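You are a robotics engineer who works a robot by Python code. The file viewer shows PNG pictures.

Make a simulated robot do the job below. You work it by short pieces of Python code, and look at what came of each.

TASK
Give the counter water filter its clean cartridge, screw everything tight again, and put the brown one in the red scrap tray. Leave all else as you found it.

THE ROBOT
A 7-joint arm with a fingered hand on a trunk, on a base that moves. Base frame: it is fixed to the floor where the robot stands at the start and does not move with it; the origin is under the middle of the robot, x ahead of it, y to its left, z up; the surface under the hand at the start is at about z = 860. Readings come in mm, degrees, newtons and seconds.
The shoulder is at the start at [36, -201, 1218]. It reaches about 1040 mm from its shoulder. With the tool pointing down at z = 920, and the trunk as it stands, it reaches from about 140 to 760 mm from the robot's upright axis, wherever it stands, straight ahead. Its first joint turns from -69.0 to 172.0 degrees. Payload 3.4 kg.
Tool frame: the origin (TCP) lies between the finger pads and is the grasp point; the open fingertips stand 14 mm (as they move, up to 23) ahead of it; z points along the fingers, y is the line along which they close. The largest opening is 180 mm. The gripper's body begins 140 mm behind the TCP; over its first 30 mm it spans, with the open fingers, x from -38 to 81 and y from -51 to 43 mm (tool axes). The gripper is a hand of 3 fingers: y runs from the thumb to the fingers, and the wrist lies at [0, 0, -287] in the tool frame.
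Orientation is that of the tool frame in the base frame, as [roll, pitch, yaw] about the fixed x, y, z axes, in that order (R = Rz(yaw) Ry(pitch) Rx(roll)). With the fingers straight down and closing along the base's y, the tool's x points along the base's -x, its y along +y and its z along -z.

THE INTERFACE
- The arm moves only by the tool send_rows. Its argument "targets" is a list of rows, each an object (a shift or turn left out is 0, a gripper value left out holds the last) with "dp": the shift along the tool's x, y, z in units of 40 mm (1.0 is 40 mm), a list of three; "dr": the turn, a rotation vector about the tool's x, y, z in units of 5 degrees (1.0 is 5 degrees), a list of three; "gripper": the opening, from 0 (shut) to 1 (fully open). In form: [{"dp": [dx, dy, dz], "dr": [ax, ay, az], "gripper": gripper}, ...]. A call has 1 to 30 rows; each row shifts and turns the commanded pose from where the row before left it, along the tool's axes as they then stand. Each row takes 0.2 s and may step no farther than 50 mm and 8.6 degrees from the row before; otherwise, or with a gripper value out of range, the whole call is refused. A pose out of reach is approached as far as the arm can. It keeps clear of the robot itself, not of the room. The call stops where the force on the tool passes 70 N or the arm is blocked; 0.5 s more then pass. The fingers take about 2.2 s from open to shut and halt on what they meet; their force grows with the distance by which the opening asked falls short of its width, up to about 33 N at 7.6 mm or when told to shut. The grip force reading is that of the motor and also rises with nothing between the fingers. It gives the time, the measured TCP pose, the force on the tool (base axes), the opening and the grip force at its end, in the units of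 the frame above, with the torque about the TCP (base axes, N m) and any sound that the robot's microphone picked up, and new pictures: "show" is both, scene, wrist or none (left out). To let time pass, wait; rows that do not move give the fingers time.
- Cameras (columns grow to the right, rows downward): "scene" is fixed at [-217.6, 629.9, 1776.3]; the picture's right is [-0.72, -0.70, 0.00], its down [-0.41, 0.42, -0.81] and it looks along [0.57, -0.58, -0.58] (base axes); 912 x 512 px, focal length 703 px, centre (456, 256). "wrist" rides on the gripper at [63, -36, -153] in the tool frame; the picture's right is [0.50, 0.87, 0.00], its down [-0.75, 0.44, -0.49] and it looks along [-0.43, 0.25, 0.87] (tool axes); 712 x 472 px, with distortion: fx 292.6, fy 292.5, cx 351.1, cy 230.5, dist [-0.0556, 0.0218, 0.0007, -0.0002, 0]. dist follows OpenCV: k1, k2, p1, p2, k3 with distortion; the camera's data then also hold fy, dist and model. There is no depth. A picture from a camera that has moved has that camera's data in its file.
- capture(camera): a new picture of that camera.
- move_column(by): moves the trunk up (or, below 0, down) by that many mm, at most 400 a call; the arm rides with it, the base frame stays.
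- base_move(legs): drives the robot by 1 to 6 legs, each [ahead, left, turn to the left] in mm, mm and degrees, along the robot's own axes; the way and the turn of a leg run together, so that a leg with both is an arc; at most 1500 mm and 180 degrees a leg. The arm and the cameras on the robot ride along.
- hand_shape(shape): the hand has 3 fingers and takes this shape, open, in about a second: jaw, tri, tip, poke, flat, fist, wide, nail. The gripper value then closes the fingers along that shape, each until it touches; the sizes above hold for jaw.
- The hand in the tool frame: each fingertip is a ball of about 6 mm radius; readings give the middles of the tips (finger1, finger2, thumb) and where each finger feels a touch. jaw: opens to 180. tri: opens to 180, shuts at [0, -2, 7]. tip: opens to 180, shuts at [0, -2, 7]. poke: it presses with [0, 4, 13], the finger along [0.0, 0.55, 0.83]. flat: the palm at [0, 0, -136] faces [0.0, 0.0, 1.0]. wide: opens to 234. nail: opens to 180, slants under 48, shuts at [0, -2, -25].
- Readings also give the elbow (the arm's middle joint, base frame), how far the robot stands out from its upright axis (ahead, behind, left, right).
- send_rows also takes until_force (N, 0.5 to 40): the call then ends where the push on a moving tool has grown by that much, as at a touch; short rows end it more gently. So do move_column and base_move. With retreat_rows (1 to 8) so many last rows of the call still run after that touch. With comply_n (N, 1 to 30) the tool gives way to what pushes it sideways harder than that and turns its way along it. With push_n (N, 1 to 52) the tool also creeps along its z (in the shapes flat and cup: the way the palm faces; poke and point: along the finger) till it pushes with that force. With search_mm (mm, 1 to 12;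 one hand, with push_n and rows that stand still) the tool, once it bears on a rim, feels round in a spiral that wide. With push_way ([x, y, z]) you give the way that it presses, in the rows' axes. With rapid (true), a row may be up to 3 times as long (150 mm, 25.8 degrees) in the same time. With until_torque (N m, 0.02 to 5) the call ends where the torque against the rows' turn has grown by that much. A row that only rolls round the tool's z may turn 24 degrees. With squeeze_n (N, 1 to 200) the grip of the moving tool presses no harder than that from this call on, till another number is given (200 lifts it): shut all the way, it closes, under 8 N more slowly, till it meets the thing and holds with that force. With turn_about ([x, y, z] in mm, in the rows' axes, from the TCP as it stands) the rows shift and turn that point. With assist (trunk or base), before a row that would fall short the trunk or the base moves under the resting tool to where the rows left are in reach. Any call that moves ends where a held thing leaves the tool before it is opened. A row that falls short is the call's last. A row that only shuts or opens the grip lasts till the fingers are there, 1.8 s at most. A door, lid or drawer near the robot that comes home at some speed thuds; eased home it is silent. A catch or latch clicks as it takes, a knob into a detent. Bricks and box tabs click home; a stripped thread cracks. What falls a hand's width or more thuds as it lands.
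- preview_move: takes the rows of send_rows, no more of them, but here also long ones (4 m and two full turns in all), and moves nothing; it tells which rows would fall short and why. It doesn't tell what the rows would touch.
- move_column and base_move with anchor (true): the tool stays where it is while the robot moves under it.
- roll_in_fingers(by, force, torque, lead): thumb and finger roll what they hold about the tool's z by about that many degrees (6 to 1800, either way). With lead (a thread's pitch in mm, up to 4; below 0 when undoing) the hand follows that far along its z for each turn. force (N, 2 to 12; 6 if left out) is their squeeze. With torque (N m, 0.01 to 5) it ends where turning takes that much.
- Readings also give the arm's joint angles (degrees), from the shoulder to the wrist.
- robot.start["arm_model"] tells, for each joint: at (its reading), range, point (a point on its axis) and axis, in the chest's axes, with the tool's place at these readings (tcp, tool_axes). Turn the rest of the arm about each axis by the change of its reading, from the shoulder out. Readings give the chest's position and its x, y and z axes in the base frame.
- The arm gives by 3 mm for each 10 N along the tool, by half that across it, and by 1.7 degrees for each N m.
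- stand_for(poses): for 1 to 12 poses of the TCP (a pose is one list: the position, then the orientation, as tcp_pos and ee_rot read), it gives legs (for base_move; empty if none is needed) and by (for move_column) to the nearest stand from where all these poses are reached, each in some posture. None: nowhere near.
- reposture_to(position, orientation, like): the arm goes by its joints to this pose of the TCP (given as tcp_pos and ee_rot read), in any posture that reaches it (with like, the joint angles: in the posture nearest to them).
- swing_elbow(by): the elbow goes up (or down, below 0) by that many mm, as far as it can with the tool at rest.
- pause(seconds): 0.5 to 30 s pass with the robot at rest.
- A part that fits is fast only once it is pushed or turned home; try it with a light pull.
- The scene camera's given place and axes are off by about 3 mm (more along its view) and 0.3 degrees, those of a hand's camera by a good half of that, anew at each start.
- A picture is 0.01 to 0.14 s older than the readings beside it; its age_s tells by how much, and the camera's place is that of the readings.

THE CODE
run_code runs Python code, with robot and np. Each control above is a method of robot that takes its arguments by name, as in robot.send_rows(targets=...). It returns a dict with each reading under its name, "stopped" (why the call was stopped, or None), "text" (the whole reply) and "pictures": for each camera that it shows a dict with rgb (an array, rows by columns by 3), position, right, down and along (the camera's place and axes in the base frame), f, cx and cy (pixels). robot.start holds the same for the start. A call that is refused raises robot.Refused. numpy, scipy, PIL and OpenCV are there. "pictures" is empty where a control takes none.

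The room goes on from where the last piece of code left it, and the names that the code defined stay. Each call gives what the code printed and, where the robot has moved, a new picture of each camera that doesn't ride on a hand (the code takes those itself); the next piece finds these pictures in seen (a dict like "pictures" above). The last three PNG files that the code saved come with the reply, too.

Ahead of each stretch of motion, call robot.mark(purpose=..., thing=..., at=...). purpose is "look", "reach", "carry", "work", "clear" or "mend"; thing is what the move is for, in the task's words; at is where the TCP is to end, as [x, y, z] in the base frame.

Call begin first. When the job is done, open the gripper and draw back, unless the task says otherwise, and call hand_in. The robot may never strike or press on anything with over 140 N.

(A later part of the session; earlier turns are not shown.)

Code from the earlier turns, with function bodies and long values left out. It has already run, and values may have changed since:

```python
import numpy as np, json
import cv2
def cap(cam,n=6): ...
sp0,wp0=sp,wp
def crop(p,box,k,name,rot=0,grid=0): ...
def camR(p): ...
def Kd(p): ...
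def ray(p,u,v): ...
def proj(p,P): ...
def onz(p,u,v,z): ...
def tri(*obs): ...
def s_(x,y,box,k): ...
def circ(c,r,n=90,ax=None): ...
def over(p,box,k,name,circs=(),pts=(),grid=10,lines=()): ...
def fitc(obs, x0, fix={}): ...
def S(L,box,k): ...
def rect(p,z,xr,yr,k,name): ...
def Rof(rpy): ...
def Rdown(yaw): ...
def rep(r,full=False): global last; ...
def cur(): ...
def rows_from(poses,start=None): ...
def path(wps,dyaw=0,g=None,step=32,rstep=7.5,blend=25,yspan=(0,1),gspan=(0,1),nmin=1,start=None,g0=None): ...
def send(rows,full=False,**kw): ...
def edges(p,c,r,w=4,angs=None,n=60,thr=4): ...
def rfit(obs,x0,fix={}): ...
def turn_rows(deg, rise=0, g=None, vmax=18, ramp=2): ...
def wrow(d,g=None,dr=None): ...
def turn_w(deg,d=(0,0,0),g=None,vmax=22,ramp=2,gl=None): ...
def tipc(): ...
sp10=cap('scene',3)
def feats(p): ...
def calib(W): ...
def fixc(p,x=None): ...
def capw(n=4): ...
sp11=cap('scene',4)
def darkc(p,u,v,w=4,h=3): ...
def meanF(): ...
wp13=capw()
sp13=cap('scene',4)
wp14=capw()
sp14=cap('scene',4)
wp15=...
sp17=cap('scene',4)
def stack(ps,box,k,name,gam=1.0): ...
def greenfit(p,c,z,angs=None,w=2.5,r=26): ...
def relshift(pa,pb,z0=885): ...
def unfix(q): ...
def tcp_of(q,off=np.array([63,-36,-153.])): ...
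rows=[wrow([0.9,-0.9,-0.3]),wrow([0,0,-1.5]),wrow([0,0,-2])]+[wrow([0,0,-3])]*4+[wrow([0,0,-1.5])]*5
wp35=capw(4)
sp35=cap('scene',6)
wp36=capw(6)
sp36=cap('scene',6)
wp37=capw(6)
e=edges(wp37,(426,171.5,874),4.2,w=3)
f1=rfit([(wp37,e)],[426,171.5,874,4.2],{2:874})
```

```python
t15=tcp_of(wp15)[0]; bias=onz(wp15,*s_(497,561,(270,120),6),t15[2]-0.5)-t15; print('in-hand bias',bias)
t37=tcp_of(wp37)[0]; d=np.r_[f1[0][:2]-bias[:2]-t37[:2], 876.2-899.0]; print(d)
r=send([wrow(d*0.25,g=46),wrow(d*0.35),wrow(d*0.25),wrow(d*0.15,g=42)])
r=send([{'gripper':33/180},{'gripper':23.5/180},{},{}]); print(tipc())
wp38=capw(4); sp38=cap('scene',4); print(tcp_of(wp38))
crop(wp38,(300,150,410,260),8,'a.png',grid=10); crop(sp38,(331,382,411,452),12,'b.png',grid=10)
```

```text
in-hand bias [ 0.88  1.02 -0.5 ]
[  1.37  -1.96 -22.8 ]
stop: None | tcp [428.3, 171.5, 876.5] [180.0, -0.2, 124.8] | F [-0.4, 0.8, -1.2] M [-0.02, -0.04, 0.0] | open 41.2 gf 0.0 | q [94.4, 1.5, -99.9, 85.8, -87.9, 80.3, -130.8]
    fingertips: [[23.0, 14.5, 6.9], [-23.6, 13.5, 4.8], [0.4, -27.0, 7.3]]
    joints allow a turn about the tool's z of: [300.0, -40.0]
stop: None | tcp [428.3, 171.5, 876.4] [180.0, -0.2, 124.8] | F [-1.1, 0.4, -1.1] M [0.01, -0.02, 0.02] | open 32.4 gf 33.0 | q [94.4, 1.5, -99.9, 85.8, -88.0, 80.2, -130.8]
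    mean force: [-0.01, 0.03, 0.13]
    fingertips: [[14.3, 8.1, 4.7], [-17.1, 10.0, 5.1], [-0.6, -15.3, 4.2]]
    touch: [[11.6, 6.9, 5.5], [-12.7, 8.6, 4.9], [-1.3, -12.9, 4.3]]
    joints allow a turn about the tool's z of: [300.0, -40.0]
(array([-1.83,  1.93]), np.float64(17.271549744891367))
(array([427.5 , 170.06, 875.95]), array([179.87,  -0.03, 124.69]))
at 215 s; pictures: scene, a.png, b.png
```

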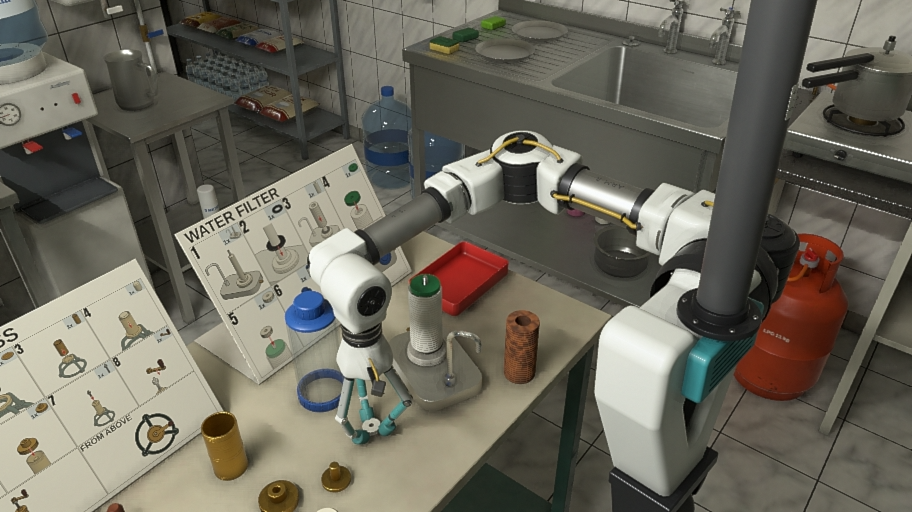

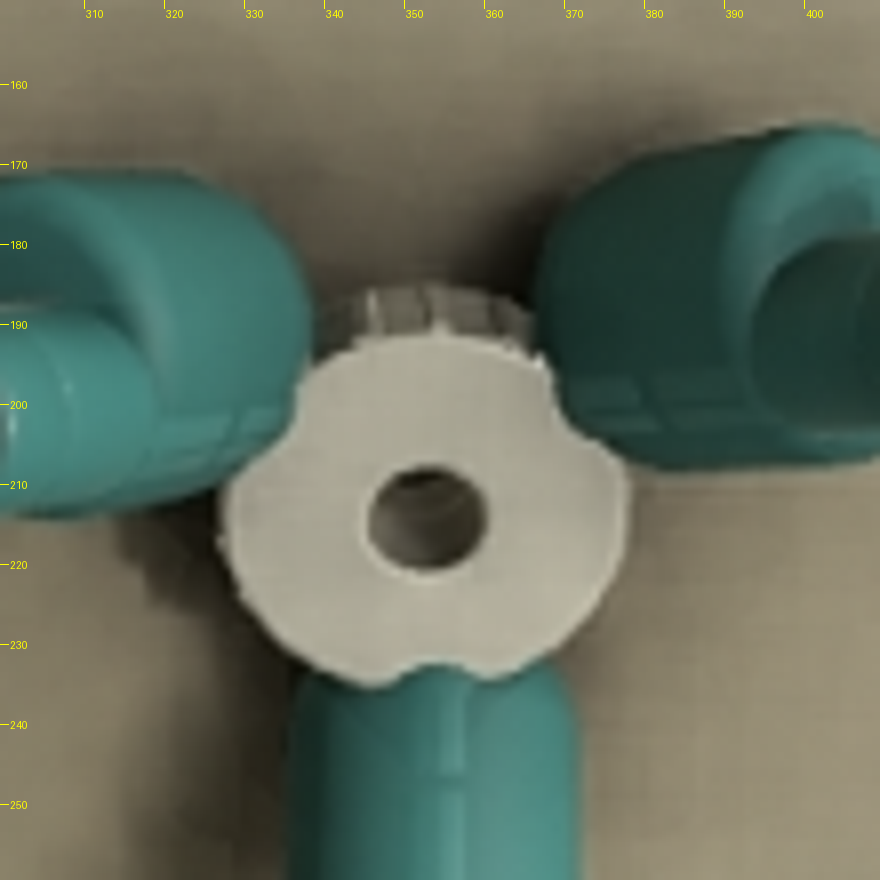

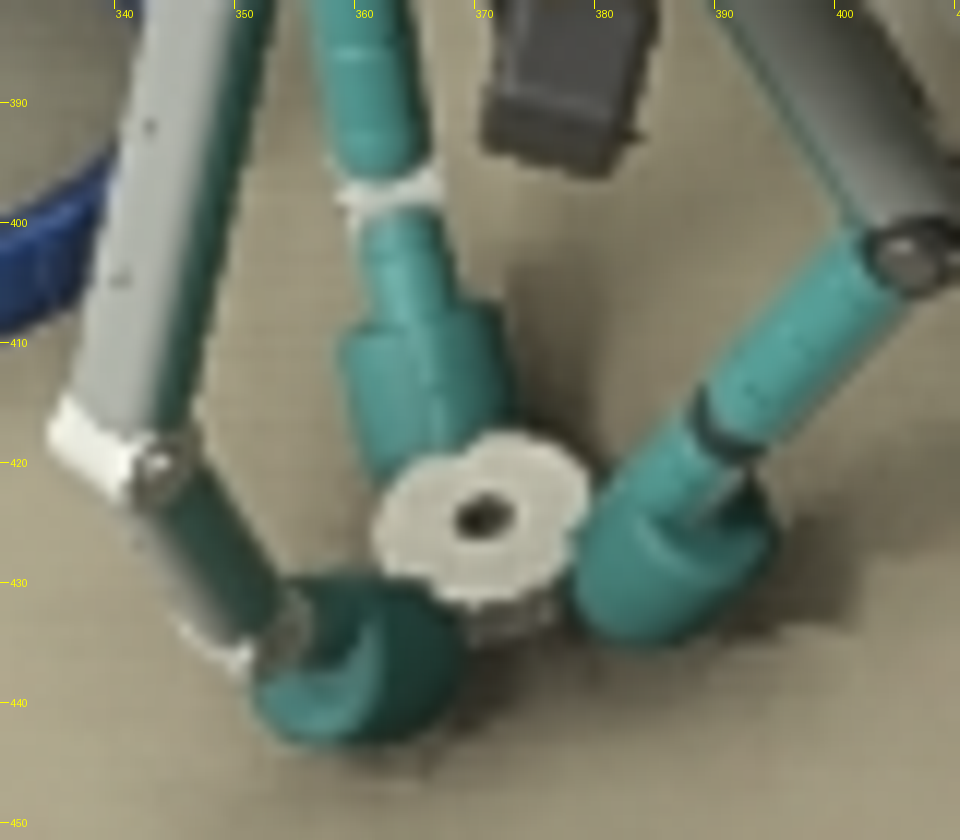

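```python
robot.mark(purpose='carry',thing='cartridge nut',at=[478.2,-6,1070])
r=send([wrow([0,0,0.5],g=27),wrow([0,0,1.5]),wrow([0,0,2])]); print(tipc())
wp38=capw(6); print(tcp_of(wp38))
stack([wp15,wp38],(315,170,390,250),9,'a.png')
```

```text
stop: None | tcp [427.2, 171.0, 879.2] [180.0, -0.2, 124.8] | F [-0.5, -0.1, -0.3] M [-0.01, 0.0, 0.01] | open 29.8 gf 15.2 | q [94.7, 1.7, -99.7, 86.0, -87.7, 80.5, -130.8]
    fingertips: [[14.3, 8.1, 4.7], [-17.3, 10.3, 5.8], [-0.3, -16.4, 5.6]]
    touch: [[9.9, 8.2, 4.8], [-14.1, 8.2, 6.7], [-1.4, -12.0, 4.9]]
    joints allow a turn about the tool's z of: [300.0, -40.0]
(array([-2.05,  1.25]), np.float64(17.732272434081267))
(array([427.06, 168.92, 879.55]), array([179.89,  -0.02, 124.7 ]))
at 216 s; pictures: scene, a.png
```

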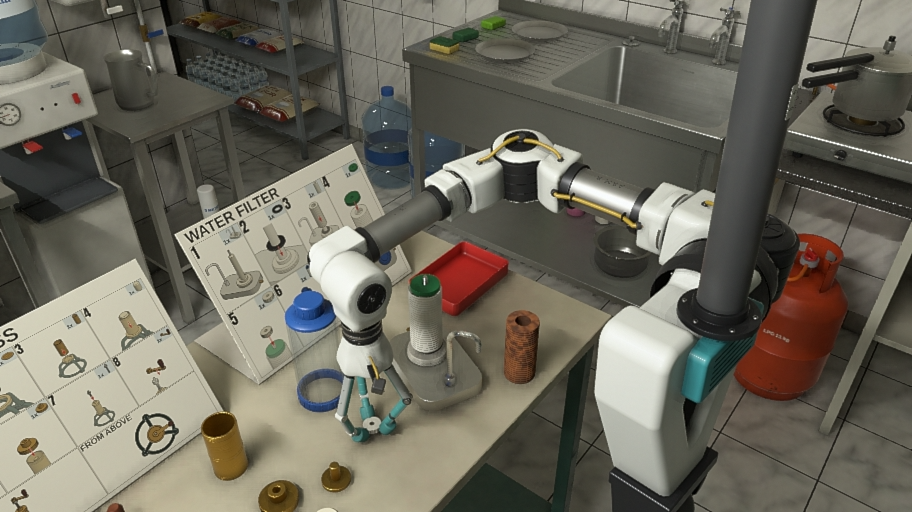

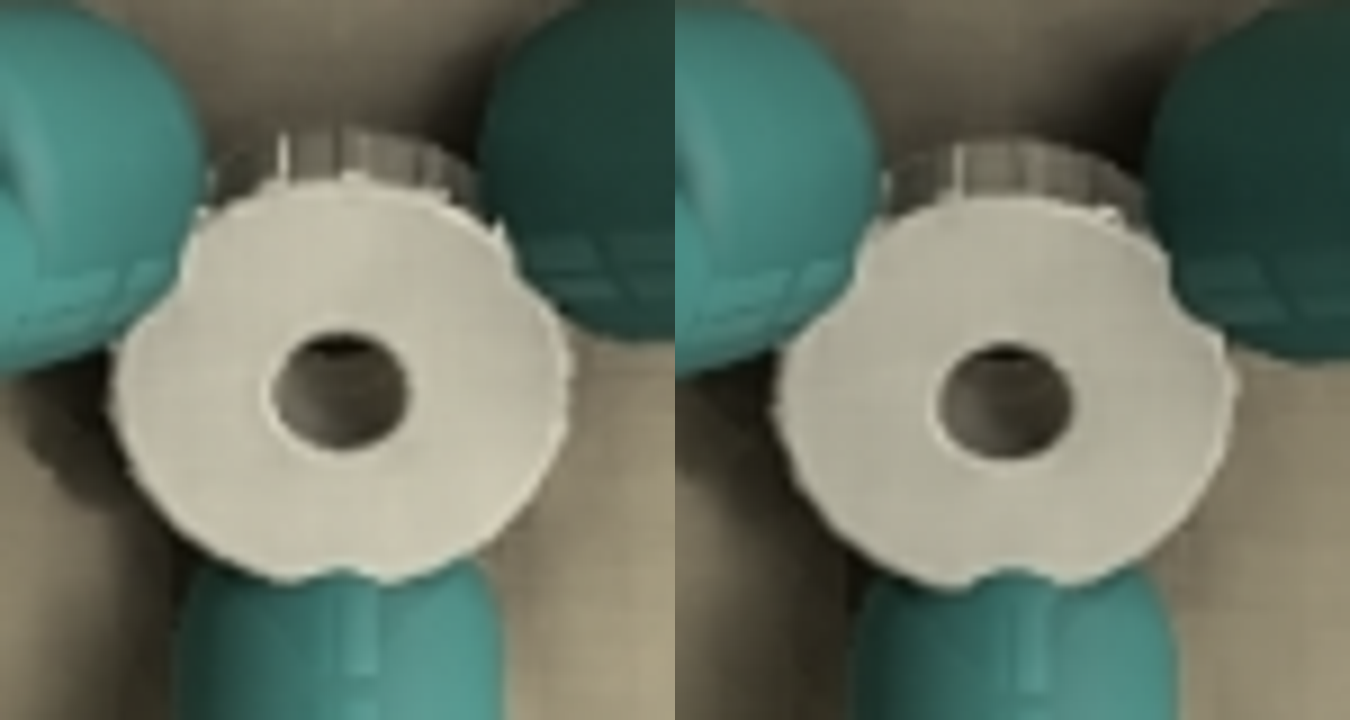

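```python
r=send(path([(427,171,985),(441,125,1088),(473,12,1112),(478,-5.3,1106),(478,-5.3,1087)],step=36,blend=35)); print(tipc())
wp39=capw(6); sp39=cap('scene',8); print(tcp_of(wp39))
stack([wp14,wp39],(305,135,400,245),7,'a.png'); stack([sp14,sp39],(400,250,450,305),12,'b.png')
```

```text
stop: None | tcp [478.1, -5.2, 1088.7] [-179.8, 0.3, 124.8] | F [-0.4, 0.2, 0.7] M [0.03, 0.01, -0.02] | open 30.7 gf 16.3 | q [109.0, 25.9, -87.9, 93.7, -75.2, 98.4, -145.7]
    fingertips: [[13.1, 9.0, 4.5], [-16.0, 10.2, 5.9], [-0.3, -16.4, 5.6]]
    touch: [[10.9, 8.2, 5.1], [-14.0, 8.2, 5.9], [-1.1, -14.6, 4.6]]
    joints allow a turn about the tool's z of: [340.0, -20.0]
(array([-1.82,  0.64]), np.float64(17.10398421883588))
(array([ 476.7 ,   -6.3 , 1088.54]), array([-179.9 ,    0.26,  124.63]))
at 220 s; pictures: scene, a.png, b.png
```

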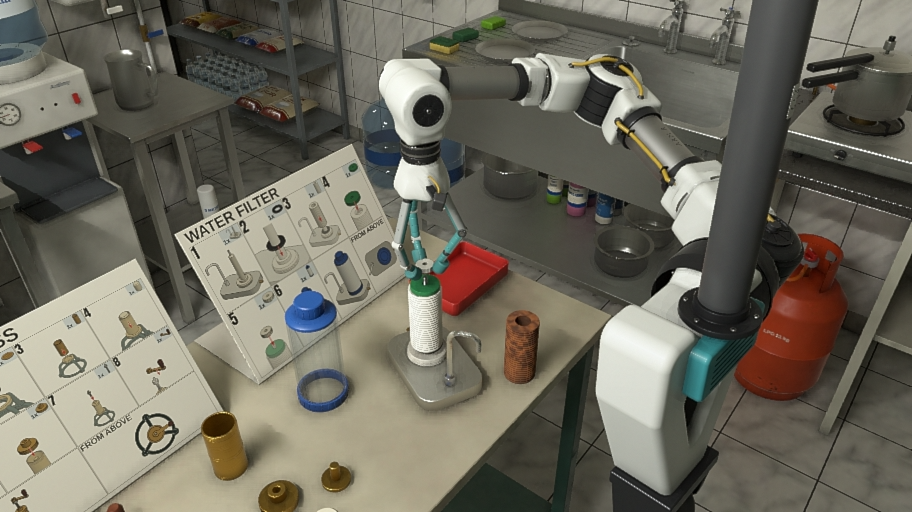

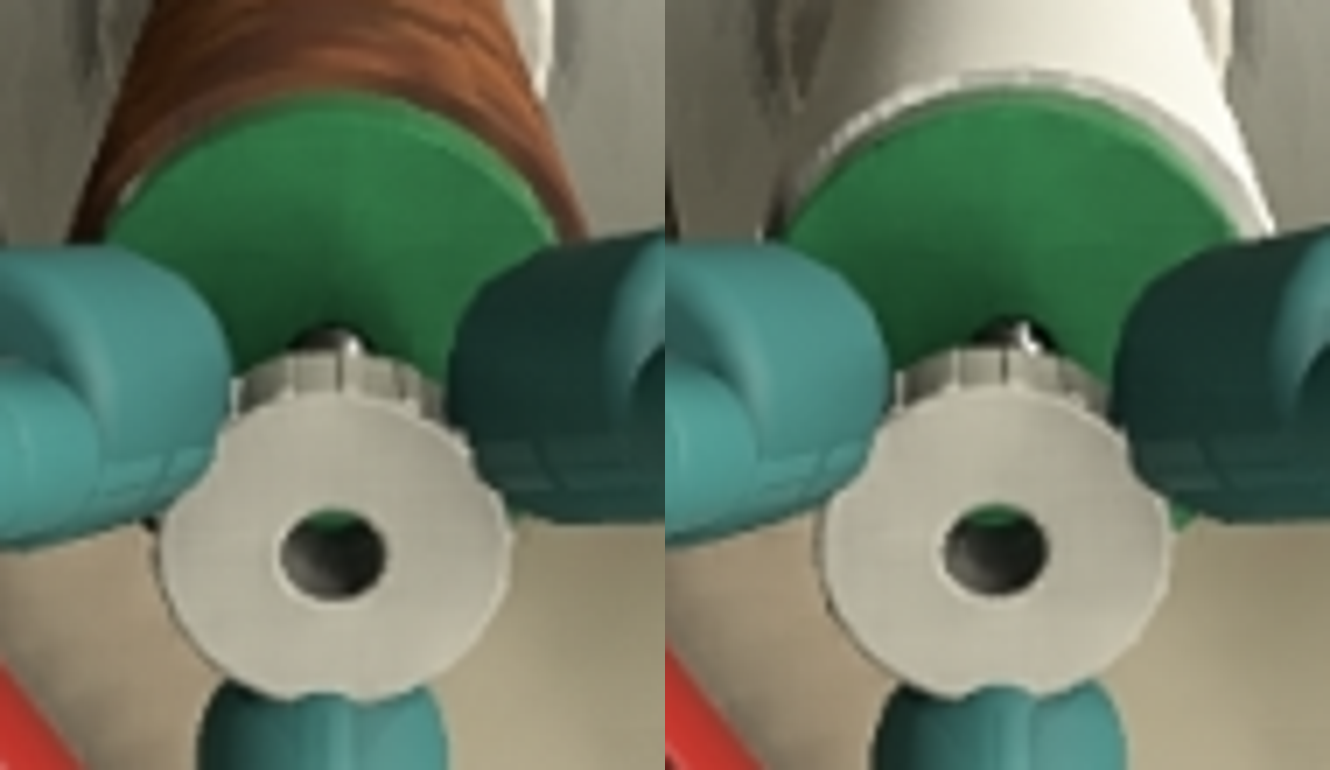

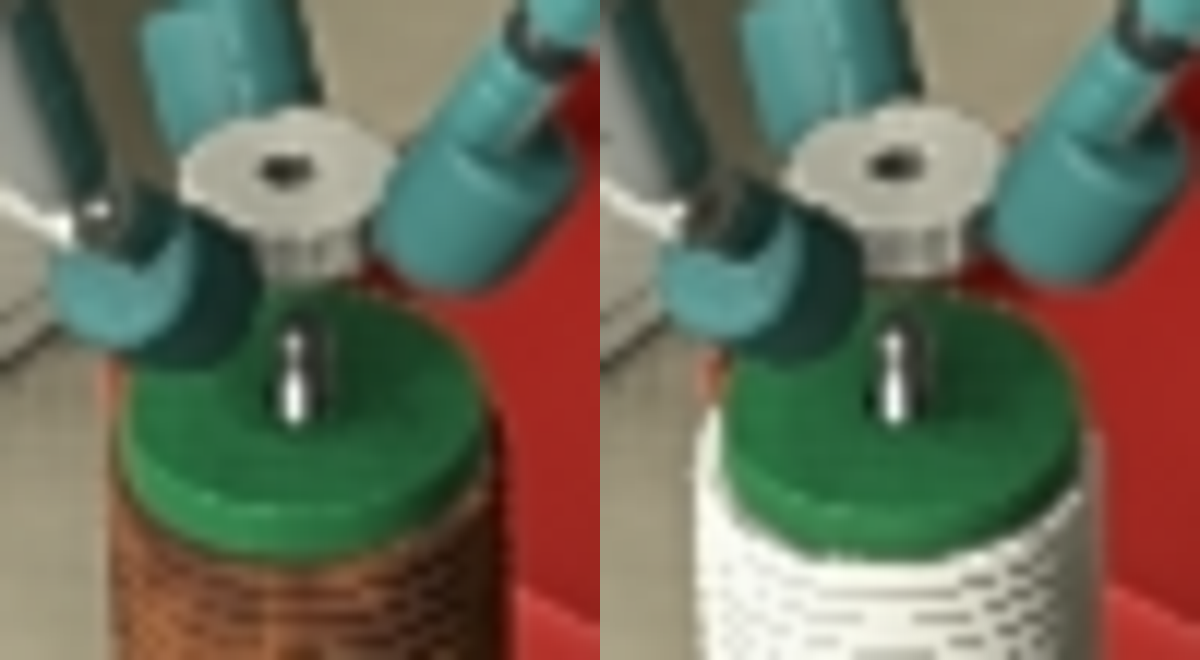

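```python
rows=[wrow([0.2,0.5,-4]),wrow([0,0,-4]),wrow([0,0,-3])]+[wrow([0,0,-1.5])]*12
r=send(rows,until_force=3); print(tipc())
wp40=capw(4); sp40=cap('scene',6); print(tcp_of(wp40))
stack([wp13,wp40],(305,135,400,245),7,'a.png'); stack([sp13,sp40],(400,250,450,305),12,'b.png')
```

```text
stop: stopped in row 13: the force on the tool changed by as much as was asked; the commanded pose now lies on the row's line, as far along as the tool got | tcp [478.3, -4.9, 1066.6] [-179.8, 0.2, 124.8] | F [-1.0, 1.6, 1.0] M [0.03, -0.01, 0.0] | open 29.9 gf 13.0 | q [107.2, 26.2, -88.5, 94.7, -76.8, 96.9, -145.3]
    fingertips: [[15.3, 8.5, 6.1], [-16.0, 10.2, 5.9], [-0.2, -18.3, 5.6]]
    touch: [[11.8, 7.5, 5.8], [-12.4, 8.1, 6.4], [-1.5, -13.7, 5.8]]
    joints allow a turn about the tool's z of: [340.0, -20.0]
    stopped in row 13: the force on the tool changed by as much as was asked; the commanded pose now lies on the row's line, as far along as the tool got
(array([-0.86, -0.04]), np.float64(18.275784642434495))
(array([ 478.88,   -6.92, 1067.87]), array([-179.92,    0.29,  124.66]))
at 223 s; pictures: scene, a.png, b.png
```

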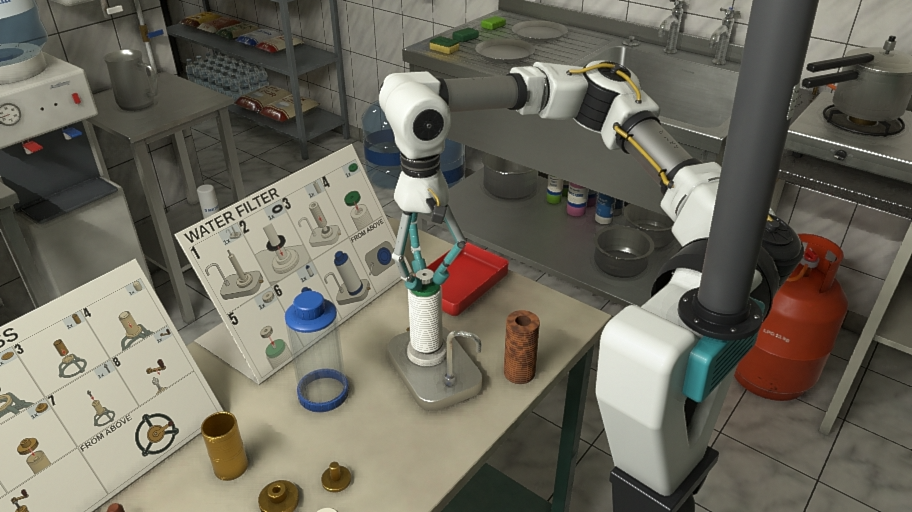

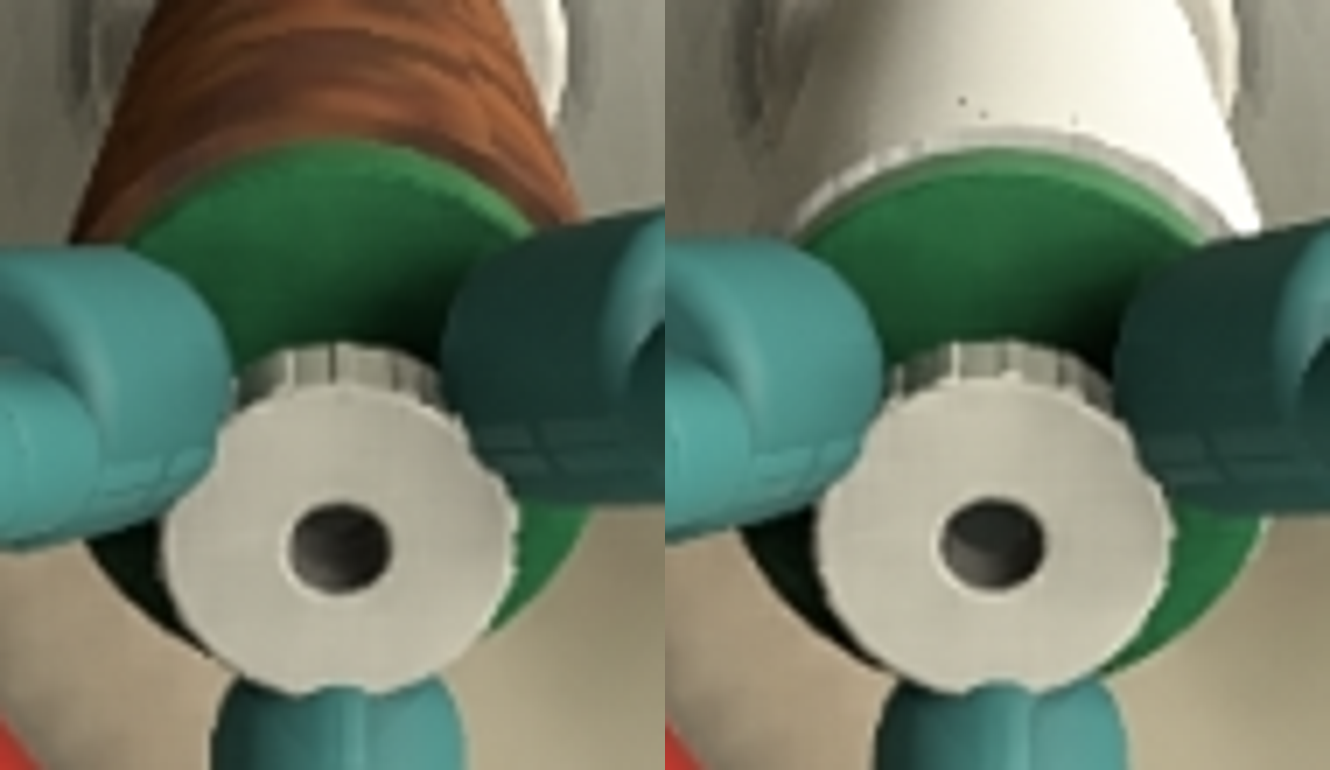

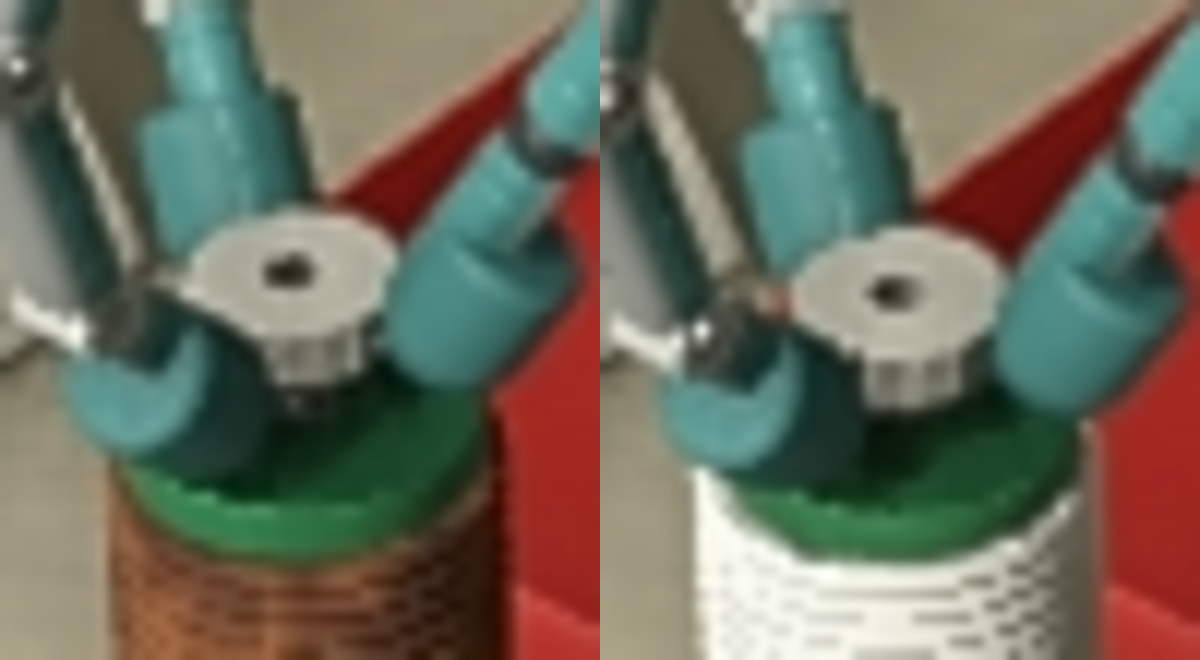

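```python
robot.mark(purpose='work',thing='cartridge nut (screw tight)',at=[478.3,-5.5,1062])
r=send([wrow([-0.2,0.3,-1.0])]+turn_w(295,(0,0,-1.3),vmax=18)+[{},{}],until_torque=0.2); print(tipc())
done=295
wp41=capw(4); sp41=cap('scene',6); print(tcp_of(wp41))
stack([wp40,wp41],(305,135,400,245),7,'a.png'); stack([sp40,sp41],(400,250,450,305),12,'b.png')
print([darkc(p,424,y,4,2) for p,y in ((sp11,276),(sp40,273),(sp41,274))])
```

```text
stop: None | tcp [477.5, -3.9, 1066.0] [-179.8, -0.2, -170.3] | F [-1.7, -1.8, 4.8] M [-0.02, 0.02, 0.03] | open 31.4 gf 18.6 | q [129.0, 22.7, -118.4, 96.2, -57.8, 76.4, 141.3]
    mean force: [-1.05, -2.07, 3.99]
    fingertips: [[14.4, 9.3, 5.2], [-16.0, 8.9, 4.6], [-0.4, -17.9, 5.0]]
    touch: [[11.9, 7.6, 4.9], [-13.3, 7.5, 5.4], [-0.8, -13.4, 4.8]]
    joints allow a turn about the tool's z of: [50.0, -320.0]
(array([-0.68, -0.12]), np.float64(17.78027769772115))
(array([ 477.87,   -6.74, 1064.38]), array([-179.84,   -0.11, -170.35]))
[(np.float64(424.4682973929836), np.float64(276.24444802059867)), (np.float64(423.93451741973263), np.float64(273.935102956963)), (np.float64(424.0121061064625), np.float64(274.510503827666))]
at 227 s; pictures: scene, a.png, b.png
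```

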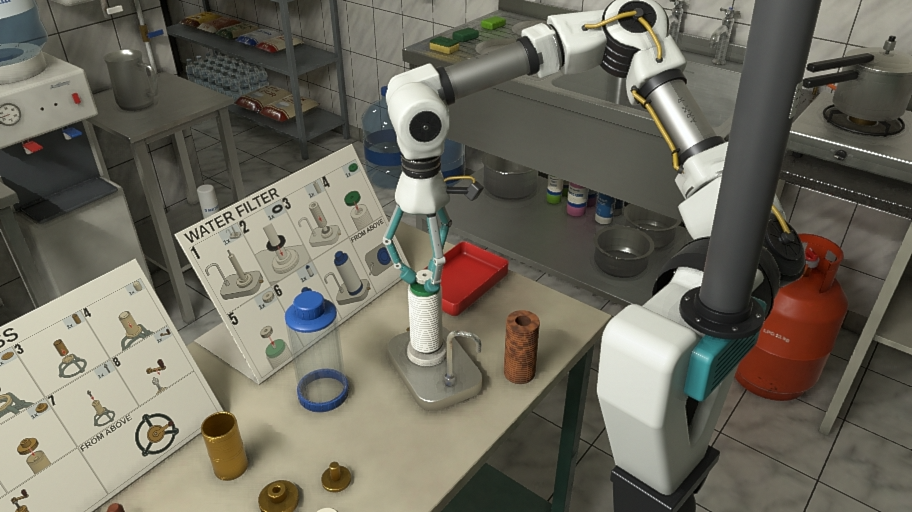

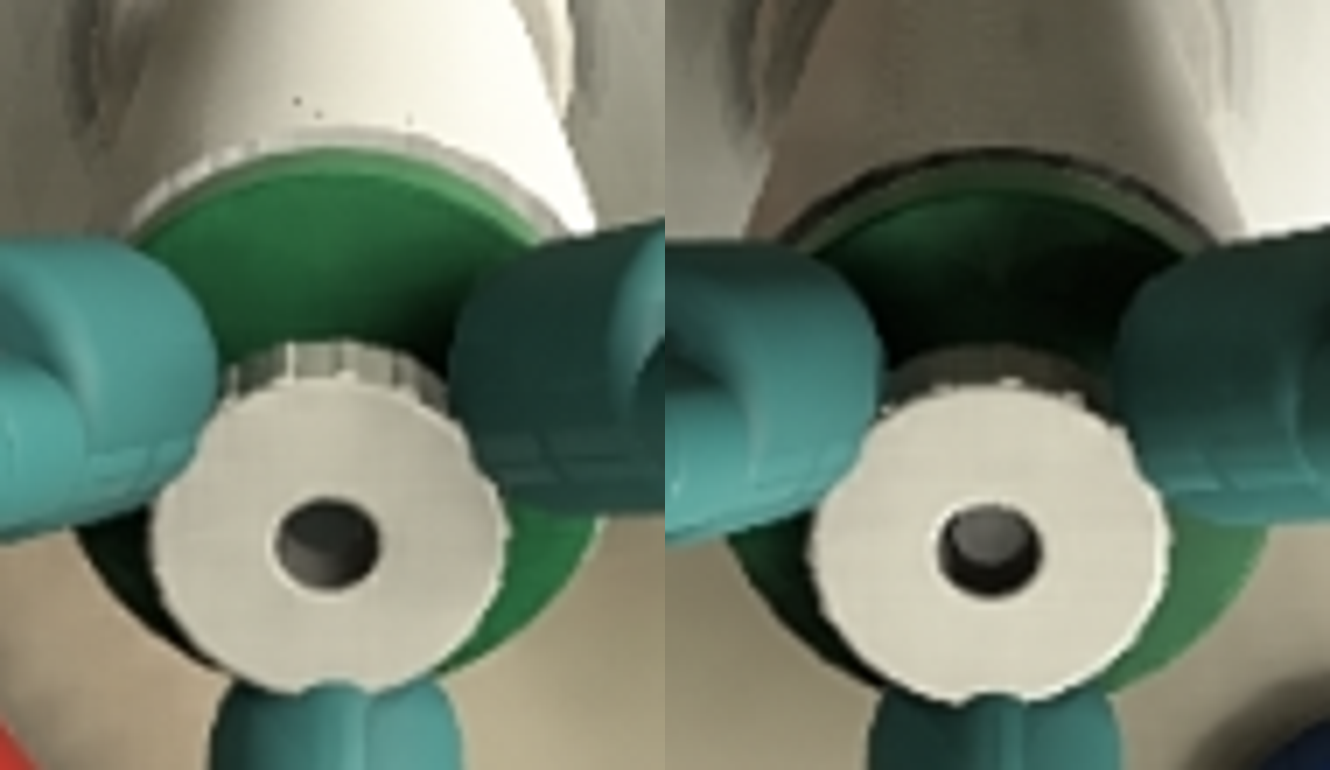

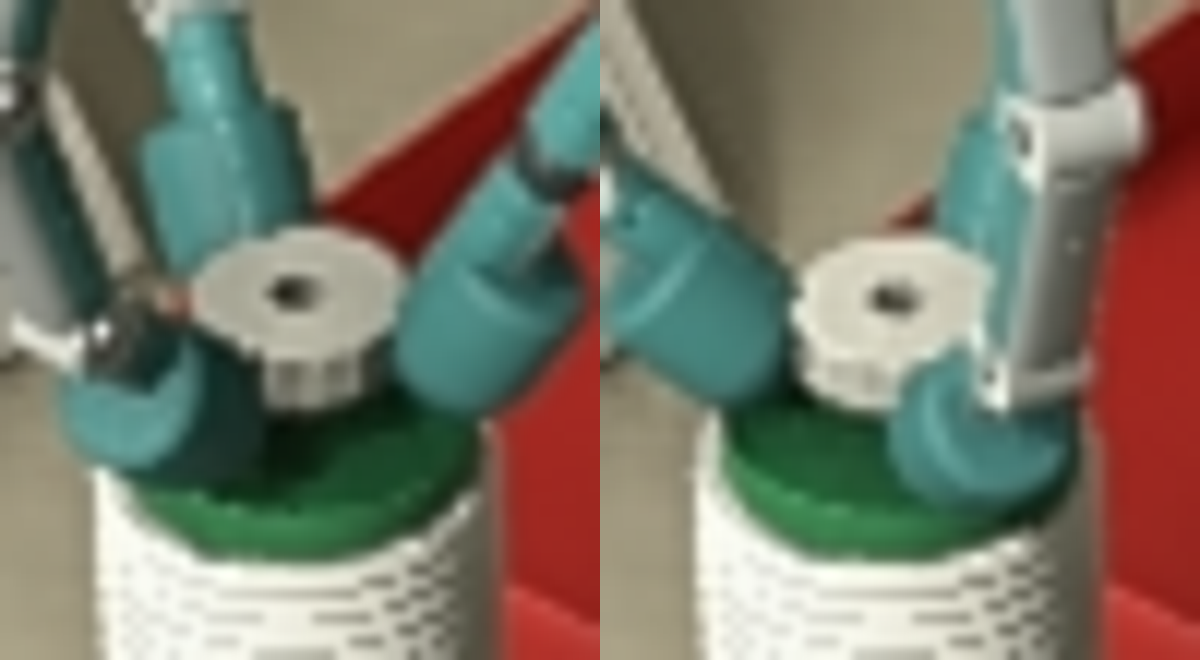

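```python
for k in range(3):
    r=send([wrow([-0.15,-0.3,1.1] if k==0 else [0,0,0.3],g=40)]+turn_w(-290,(0,0,0))+[{'gripper':24/180}])
    r=send(turn_w(290,(0,0,-1.3),vmax=20)+[{},{}],until_torque=0.12); done+=290
    s=cap('scene',4); print(done,meanF(),tipc(),darkc(s,424,275,4,2))
    if r['stopped']: break
wp42=capw(4); sp42=cap('scene',6); print(tcp_of(wp42))
stack([wp41,wp42],(305,135,400,245),7,'a.png'); stack([sp11,sp42],(400,250,450,305),12,'b.png')
```

```text
stop: None | tcp [477.4, -5.4, 1063.3] [-179.9, -0.2, 119.4] | F [2.5, -3.0, 0.1] M [-0.02, -0.08, -0.02] | open 28.7 gf 21.0 | q [107.4, 26.4, -88.1, 95.1, -76.6, 97.0, -139.8]
    fingertips: [[14.0, 8.7, 6.2], [-17.2, 9.6, 6.0], [-0.4, -17.9, 5.0]]
    touch: [[12.1, 7.2, 6.3], [-12.4, 8.6, 6.2], [0.7, -12.7, 5.4]]
    joints allow a turn about the tool's z of: [340.0, -30.0]
stop: None | tcp [479.4, -6.4, 1063.2] [-179.9, 0.1, -170.5] | F [2.9, -3.4, 0.3] M [-0.02, 0.0, 0.0] | open 29.1 gf 22.2 | q [130.4, 22.8, -118.8, 96.6, -57.1, 76.1, 141.4]
    mean force: [2.8, -2.88, 0.01]
    fingertips: [[15.0, 8.3, 6.8], [-16.0, 7.6, 5.6], [-0.4, -17.9, 5.0]]
    touch: [[11.4, 6.0, 5.7], [-11.7, 7.0, 5.8], [0.9, -14.1, 5.2]]
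    joints allow a turn about the tool's z of: [50.0, -320.0]
585 [ 2.8  -2.88  0.01] (array([-0.31, -0.33]), np.float64(17.57511542835076)) (np.float64(424.14244538834953), np.float64(275.02768507281553))
stop: None | tcp [477.4, -3.8, 1064.3] [-179.8, 0.0, 119.8] | F [0.2, 0.0, 0.0] M [-0.04, -0.03, 0.05] | open 29.8 gf 19.7 | q [106.3, 26.1, -86.7, 95.0, -77.4, 98.0, -139.7]
    fingertips: [[14.2, 7.1, 5.9], [-16.9, 10.1, 5.8], [-0.3, -16.3, 4.4]]
    touch: [[11.6, 7.4, 6.3], [-13.9, 8.1, 6.4], [-0.4, -13.0, 5.2]]
    joints allow a turn about the tool's z of: [340.0, -30.0]
stop: None | tcp [475.8, -5.3, 1064.1] [-179.9, -0.1, -170.3] | F [-3.8, -3.6, 0.2] M [0.06, -0.02, 0.03] | open 29.8 gf 25.6 | q [129.8, 22.9, -118.2, 96.6, -57.4, 76.7, 141.4]
    mean force: [-3.62, -3.69, 0.05]
    fingertips: [[12.3, 8.3, 6.4], [-17.4, 9.5, 6.4], [-0.3, -16.3, 4.4]]
    touch: [[8.8, 7.8, 5.8], [-16.2, 6.5, 6.3], [-1.0, -13.3, 4.8]]
    joints allow a turn about the tool's z of: [50.0, -320.0]
875 [-3.62 -3.69  0.05] (array([-2.89,  0.55]), np.float64(17.04948416694491)) (np.float64(423.80448826929614), np.float64(275.5164909894594))
stop: None | tcp [478.5, -6.1, 1062.9] [179.9, -0.2, 119.5] | F [0.7, -0.8, 0.2] M [0.05, -0.09, 0.04] | open 30.1 gf 21.1 | q [106.5, 26.5, -87.2, 95.3, -77.3, 97.4, -139.6]
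    fingertips: [[14.4, 9.1, 5.9], [-16.7, 7.3, 6.1], [-0.2, -17.1, 5.3]]
    touch: [[10.9, 7.0, 5.7], [-14.0, 7.4, 6.4], [1.6, -13.8, 4.7]]
    joints allow a turn about the tool's z of: [340.0, -30.0]
stop: None | tcp [475.3, -5.5, 1062.5] [-179.6, -0.3, -170.6] | F [-3.2, -3.8, -0.5] M [0.0, 0.0, 0.01] | open 29.5 gf 24.7 | q [129.7, 22.8, -117.8, 96.5, -57.7, 77.0, 142.1]
    mean force: [-3.27, -3.86, -0.12]
    fingertips: [[11.0, 7.5, 5.1], [-19.3, 9.0, 6.4], [-0.2, -17.1, 5.3]]
    touch: [[9.1, 6.5, 4.6], [-16.4, 7.8, 6.0], [-1.4, -14.0, 4.9]]
    joints allow a turn about the tool's z of: [50.0, -320.0]
1165 [-3.27 -3.86 -0.12] (array([-4.57, -0.26]), np.float64(17.39788408127695)) (np.float64(423.700502805509), np.float64(275.81170298039785))
(array([ 475.82,   -6.44, 1061.15]), array([-179.79,    0.  , -170.67]))
at 258 s; pictures: scene, a.png, b.png
```

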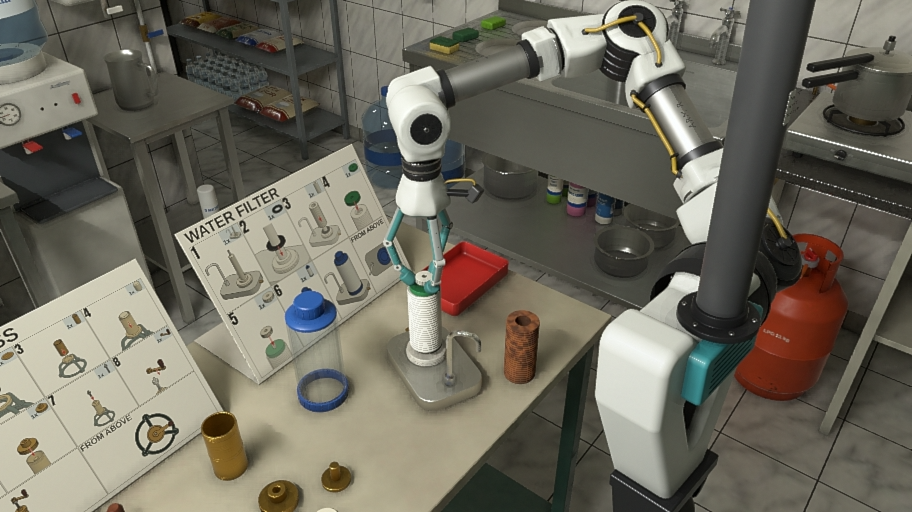

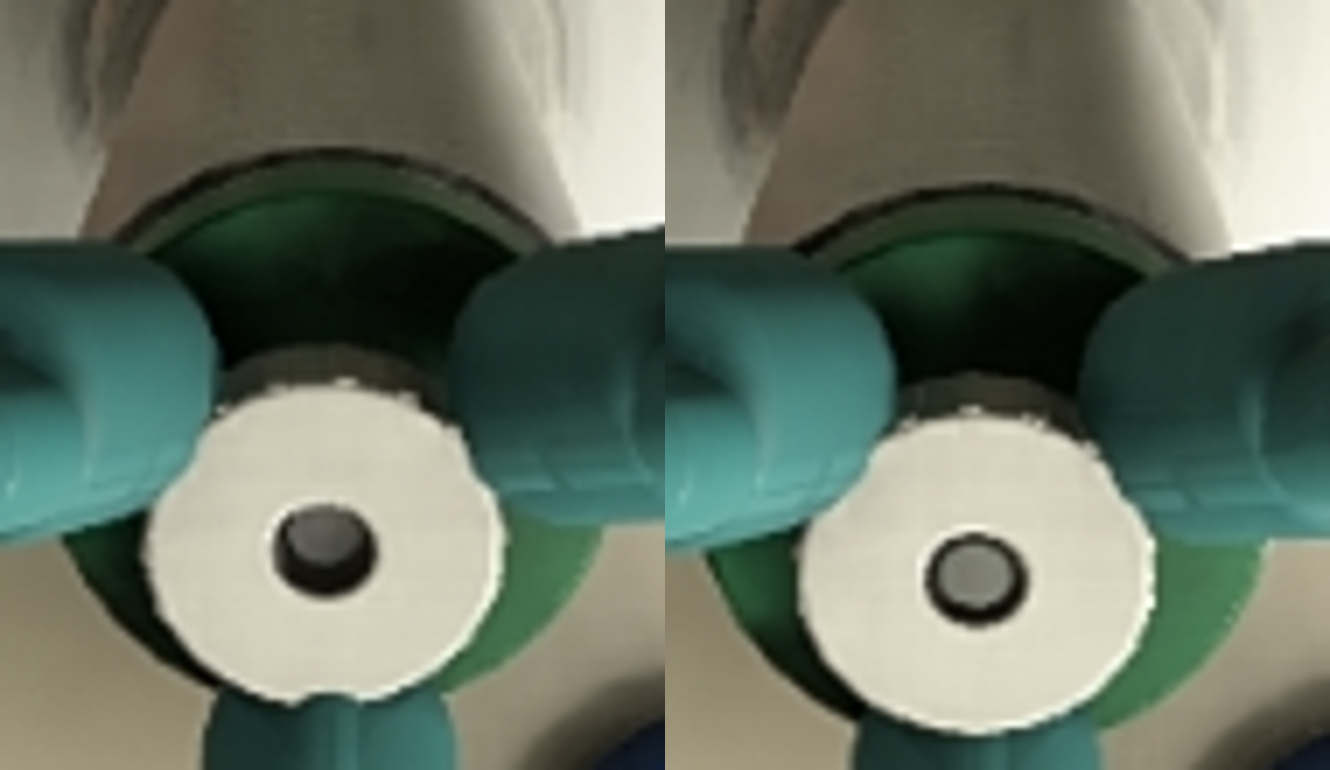

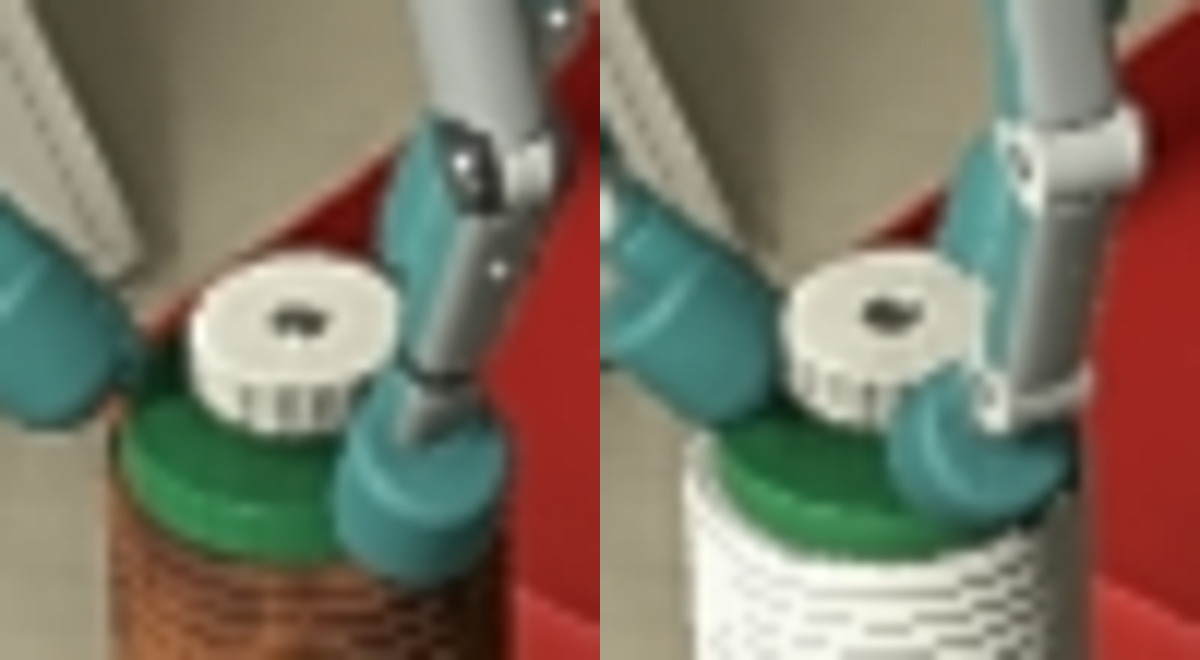

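```python
r=send([wrow([0,0,0.3],g=40)]+turn_w(-290,(0,0,0)))
wp43=capw(6); sp43=cap('scene',8); t43=tcp_of(wp43)[0]; print(t43)
e=edges(wp43,(478.5,-5.5,1061.8),4.2,w=3); f1=rfit([(wp43,e)],[478.5,-5.5,1061.8,4.2],{2:1061.8}); print('nut hole',f1,f1[0][:2]-t43[:2]-bias[:2])
over(wp43,(300,150,410,260),8,'a.png',[((*f1[0][:2],1061.8),f1[0][3]),((*f1[0][:2],1061.8),15)],grid=10)
stack([sp10,sp43],(380,260,490,420),6,'b.png')
def shift(pa,pb,box):
    a=pa['rgb'][box[1]:box[3],box[0]:box[2]].astype(np.float32).mean(2); b=pb['rgb'][box[1]:box[3],box[0]:box[2]].astype(np.float32).mean(2)
    W=np.eye(2,3,dtype=np.float32); cc,W=cv2.findTransformECC(a,b,W,cv2.MOTION_TRANSLATION,(3,100,1e-6),None,1); return W[:,2].round(2),round(cc,2)
for s in (sp10,sp36,sp42,sp43): print([shift(sp0,s,b) for b in ((410,388,485,415),(438,368,460,392),(384,338,402,372))])
```

```text
stop: None | tcp [478.2, -2.3, 1062.7] [179.8, 0.1, 119.9] | F [1.4, 2.2, -0.3] M [0.0, -0.03, -0.06] | open 37.2 gf 0.0 | q [108.1, 26.2, -87.2, 95.1, -76.5, 97.9, -139.7]
    fingertips: [[14.9, 9.8, 5.0], [-22.8, 11.2, 6.6], [-0.3, -20.1, 5.0]]
    touch: [[11.8, 6.1, 5.3], -, -]
    joints allow a turn about the tool's z of: [340.0, -30.0]
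[ 476.66   -4.97 1061.37]
nut hole (array([ 478.34,   -5.29, 1061.8 ,    4.35]), np.float64(0.07), [60]) [ 0.8  -1.34]
Traceback (most recent call last):
  File "code60", line 10, in <module>
    for s in (sp10,sp36,sp42,sp43): print([shift(sp0,s,b) for b in ((410,388,485,415),(438,368,460,392),(384,338,402,372))])
                                           ~~~~~^^^^^^^^^
  File "code60", line 9, in shift
    W=np.eye(2,3,dtype=np.float32); cc,W=cv2.findTransformECC(a,b,W,cv2.MOTION_TRANSLATION,(3,100,1e-6),None,1); return W[:,2].round(2),round(cc,2)
                                         ~~~~~~~~~~~~~~~~~~~~^^^^^^^^^^^^^^^^^^^^^^^^^^^^^^^^^^^^^^^^^^^^^^^^^^
cv2.error: OpenCV(4.12.0) /io/opencv/modules/video/src/ecc.cpp:589: error: (-7:Iterations do not converge) The algorithm stopped before its convergence. The correlation is going to be minimized. Images may be uncorrelated or non-overlapped in function 'findTransformECC'
at 264 s; pictures: scene, a.png, b.png
```

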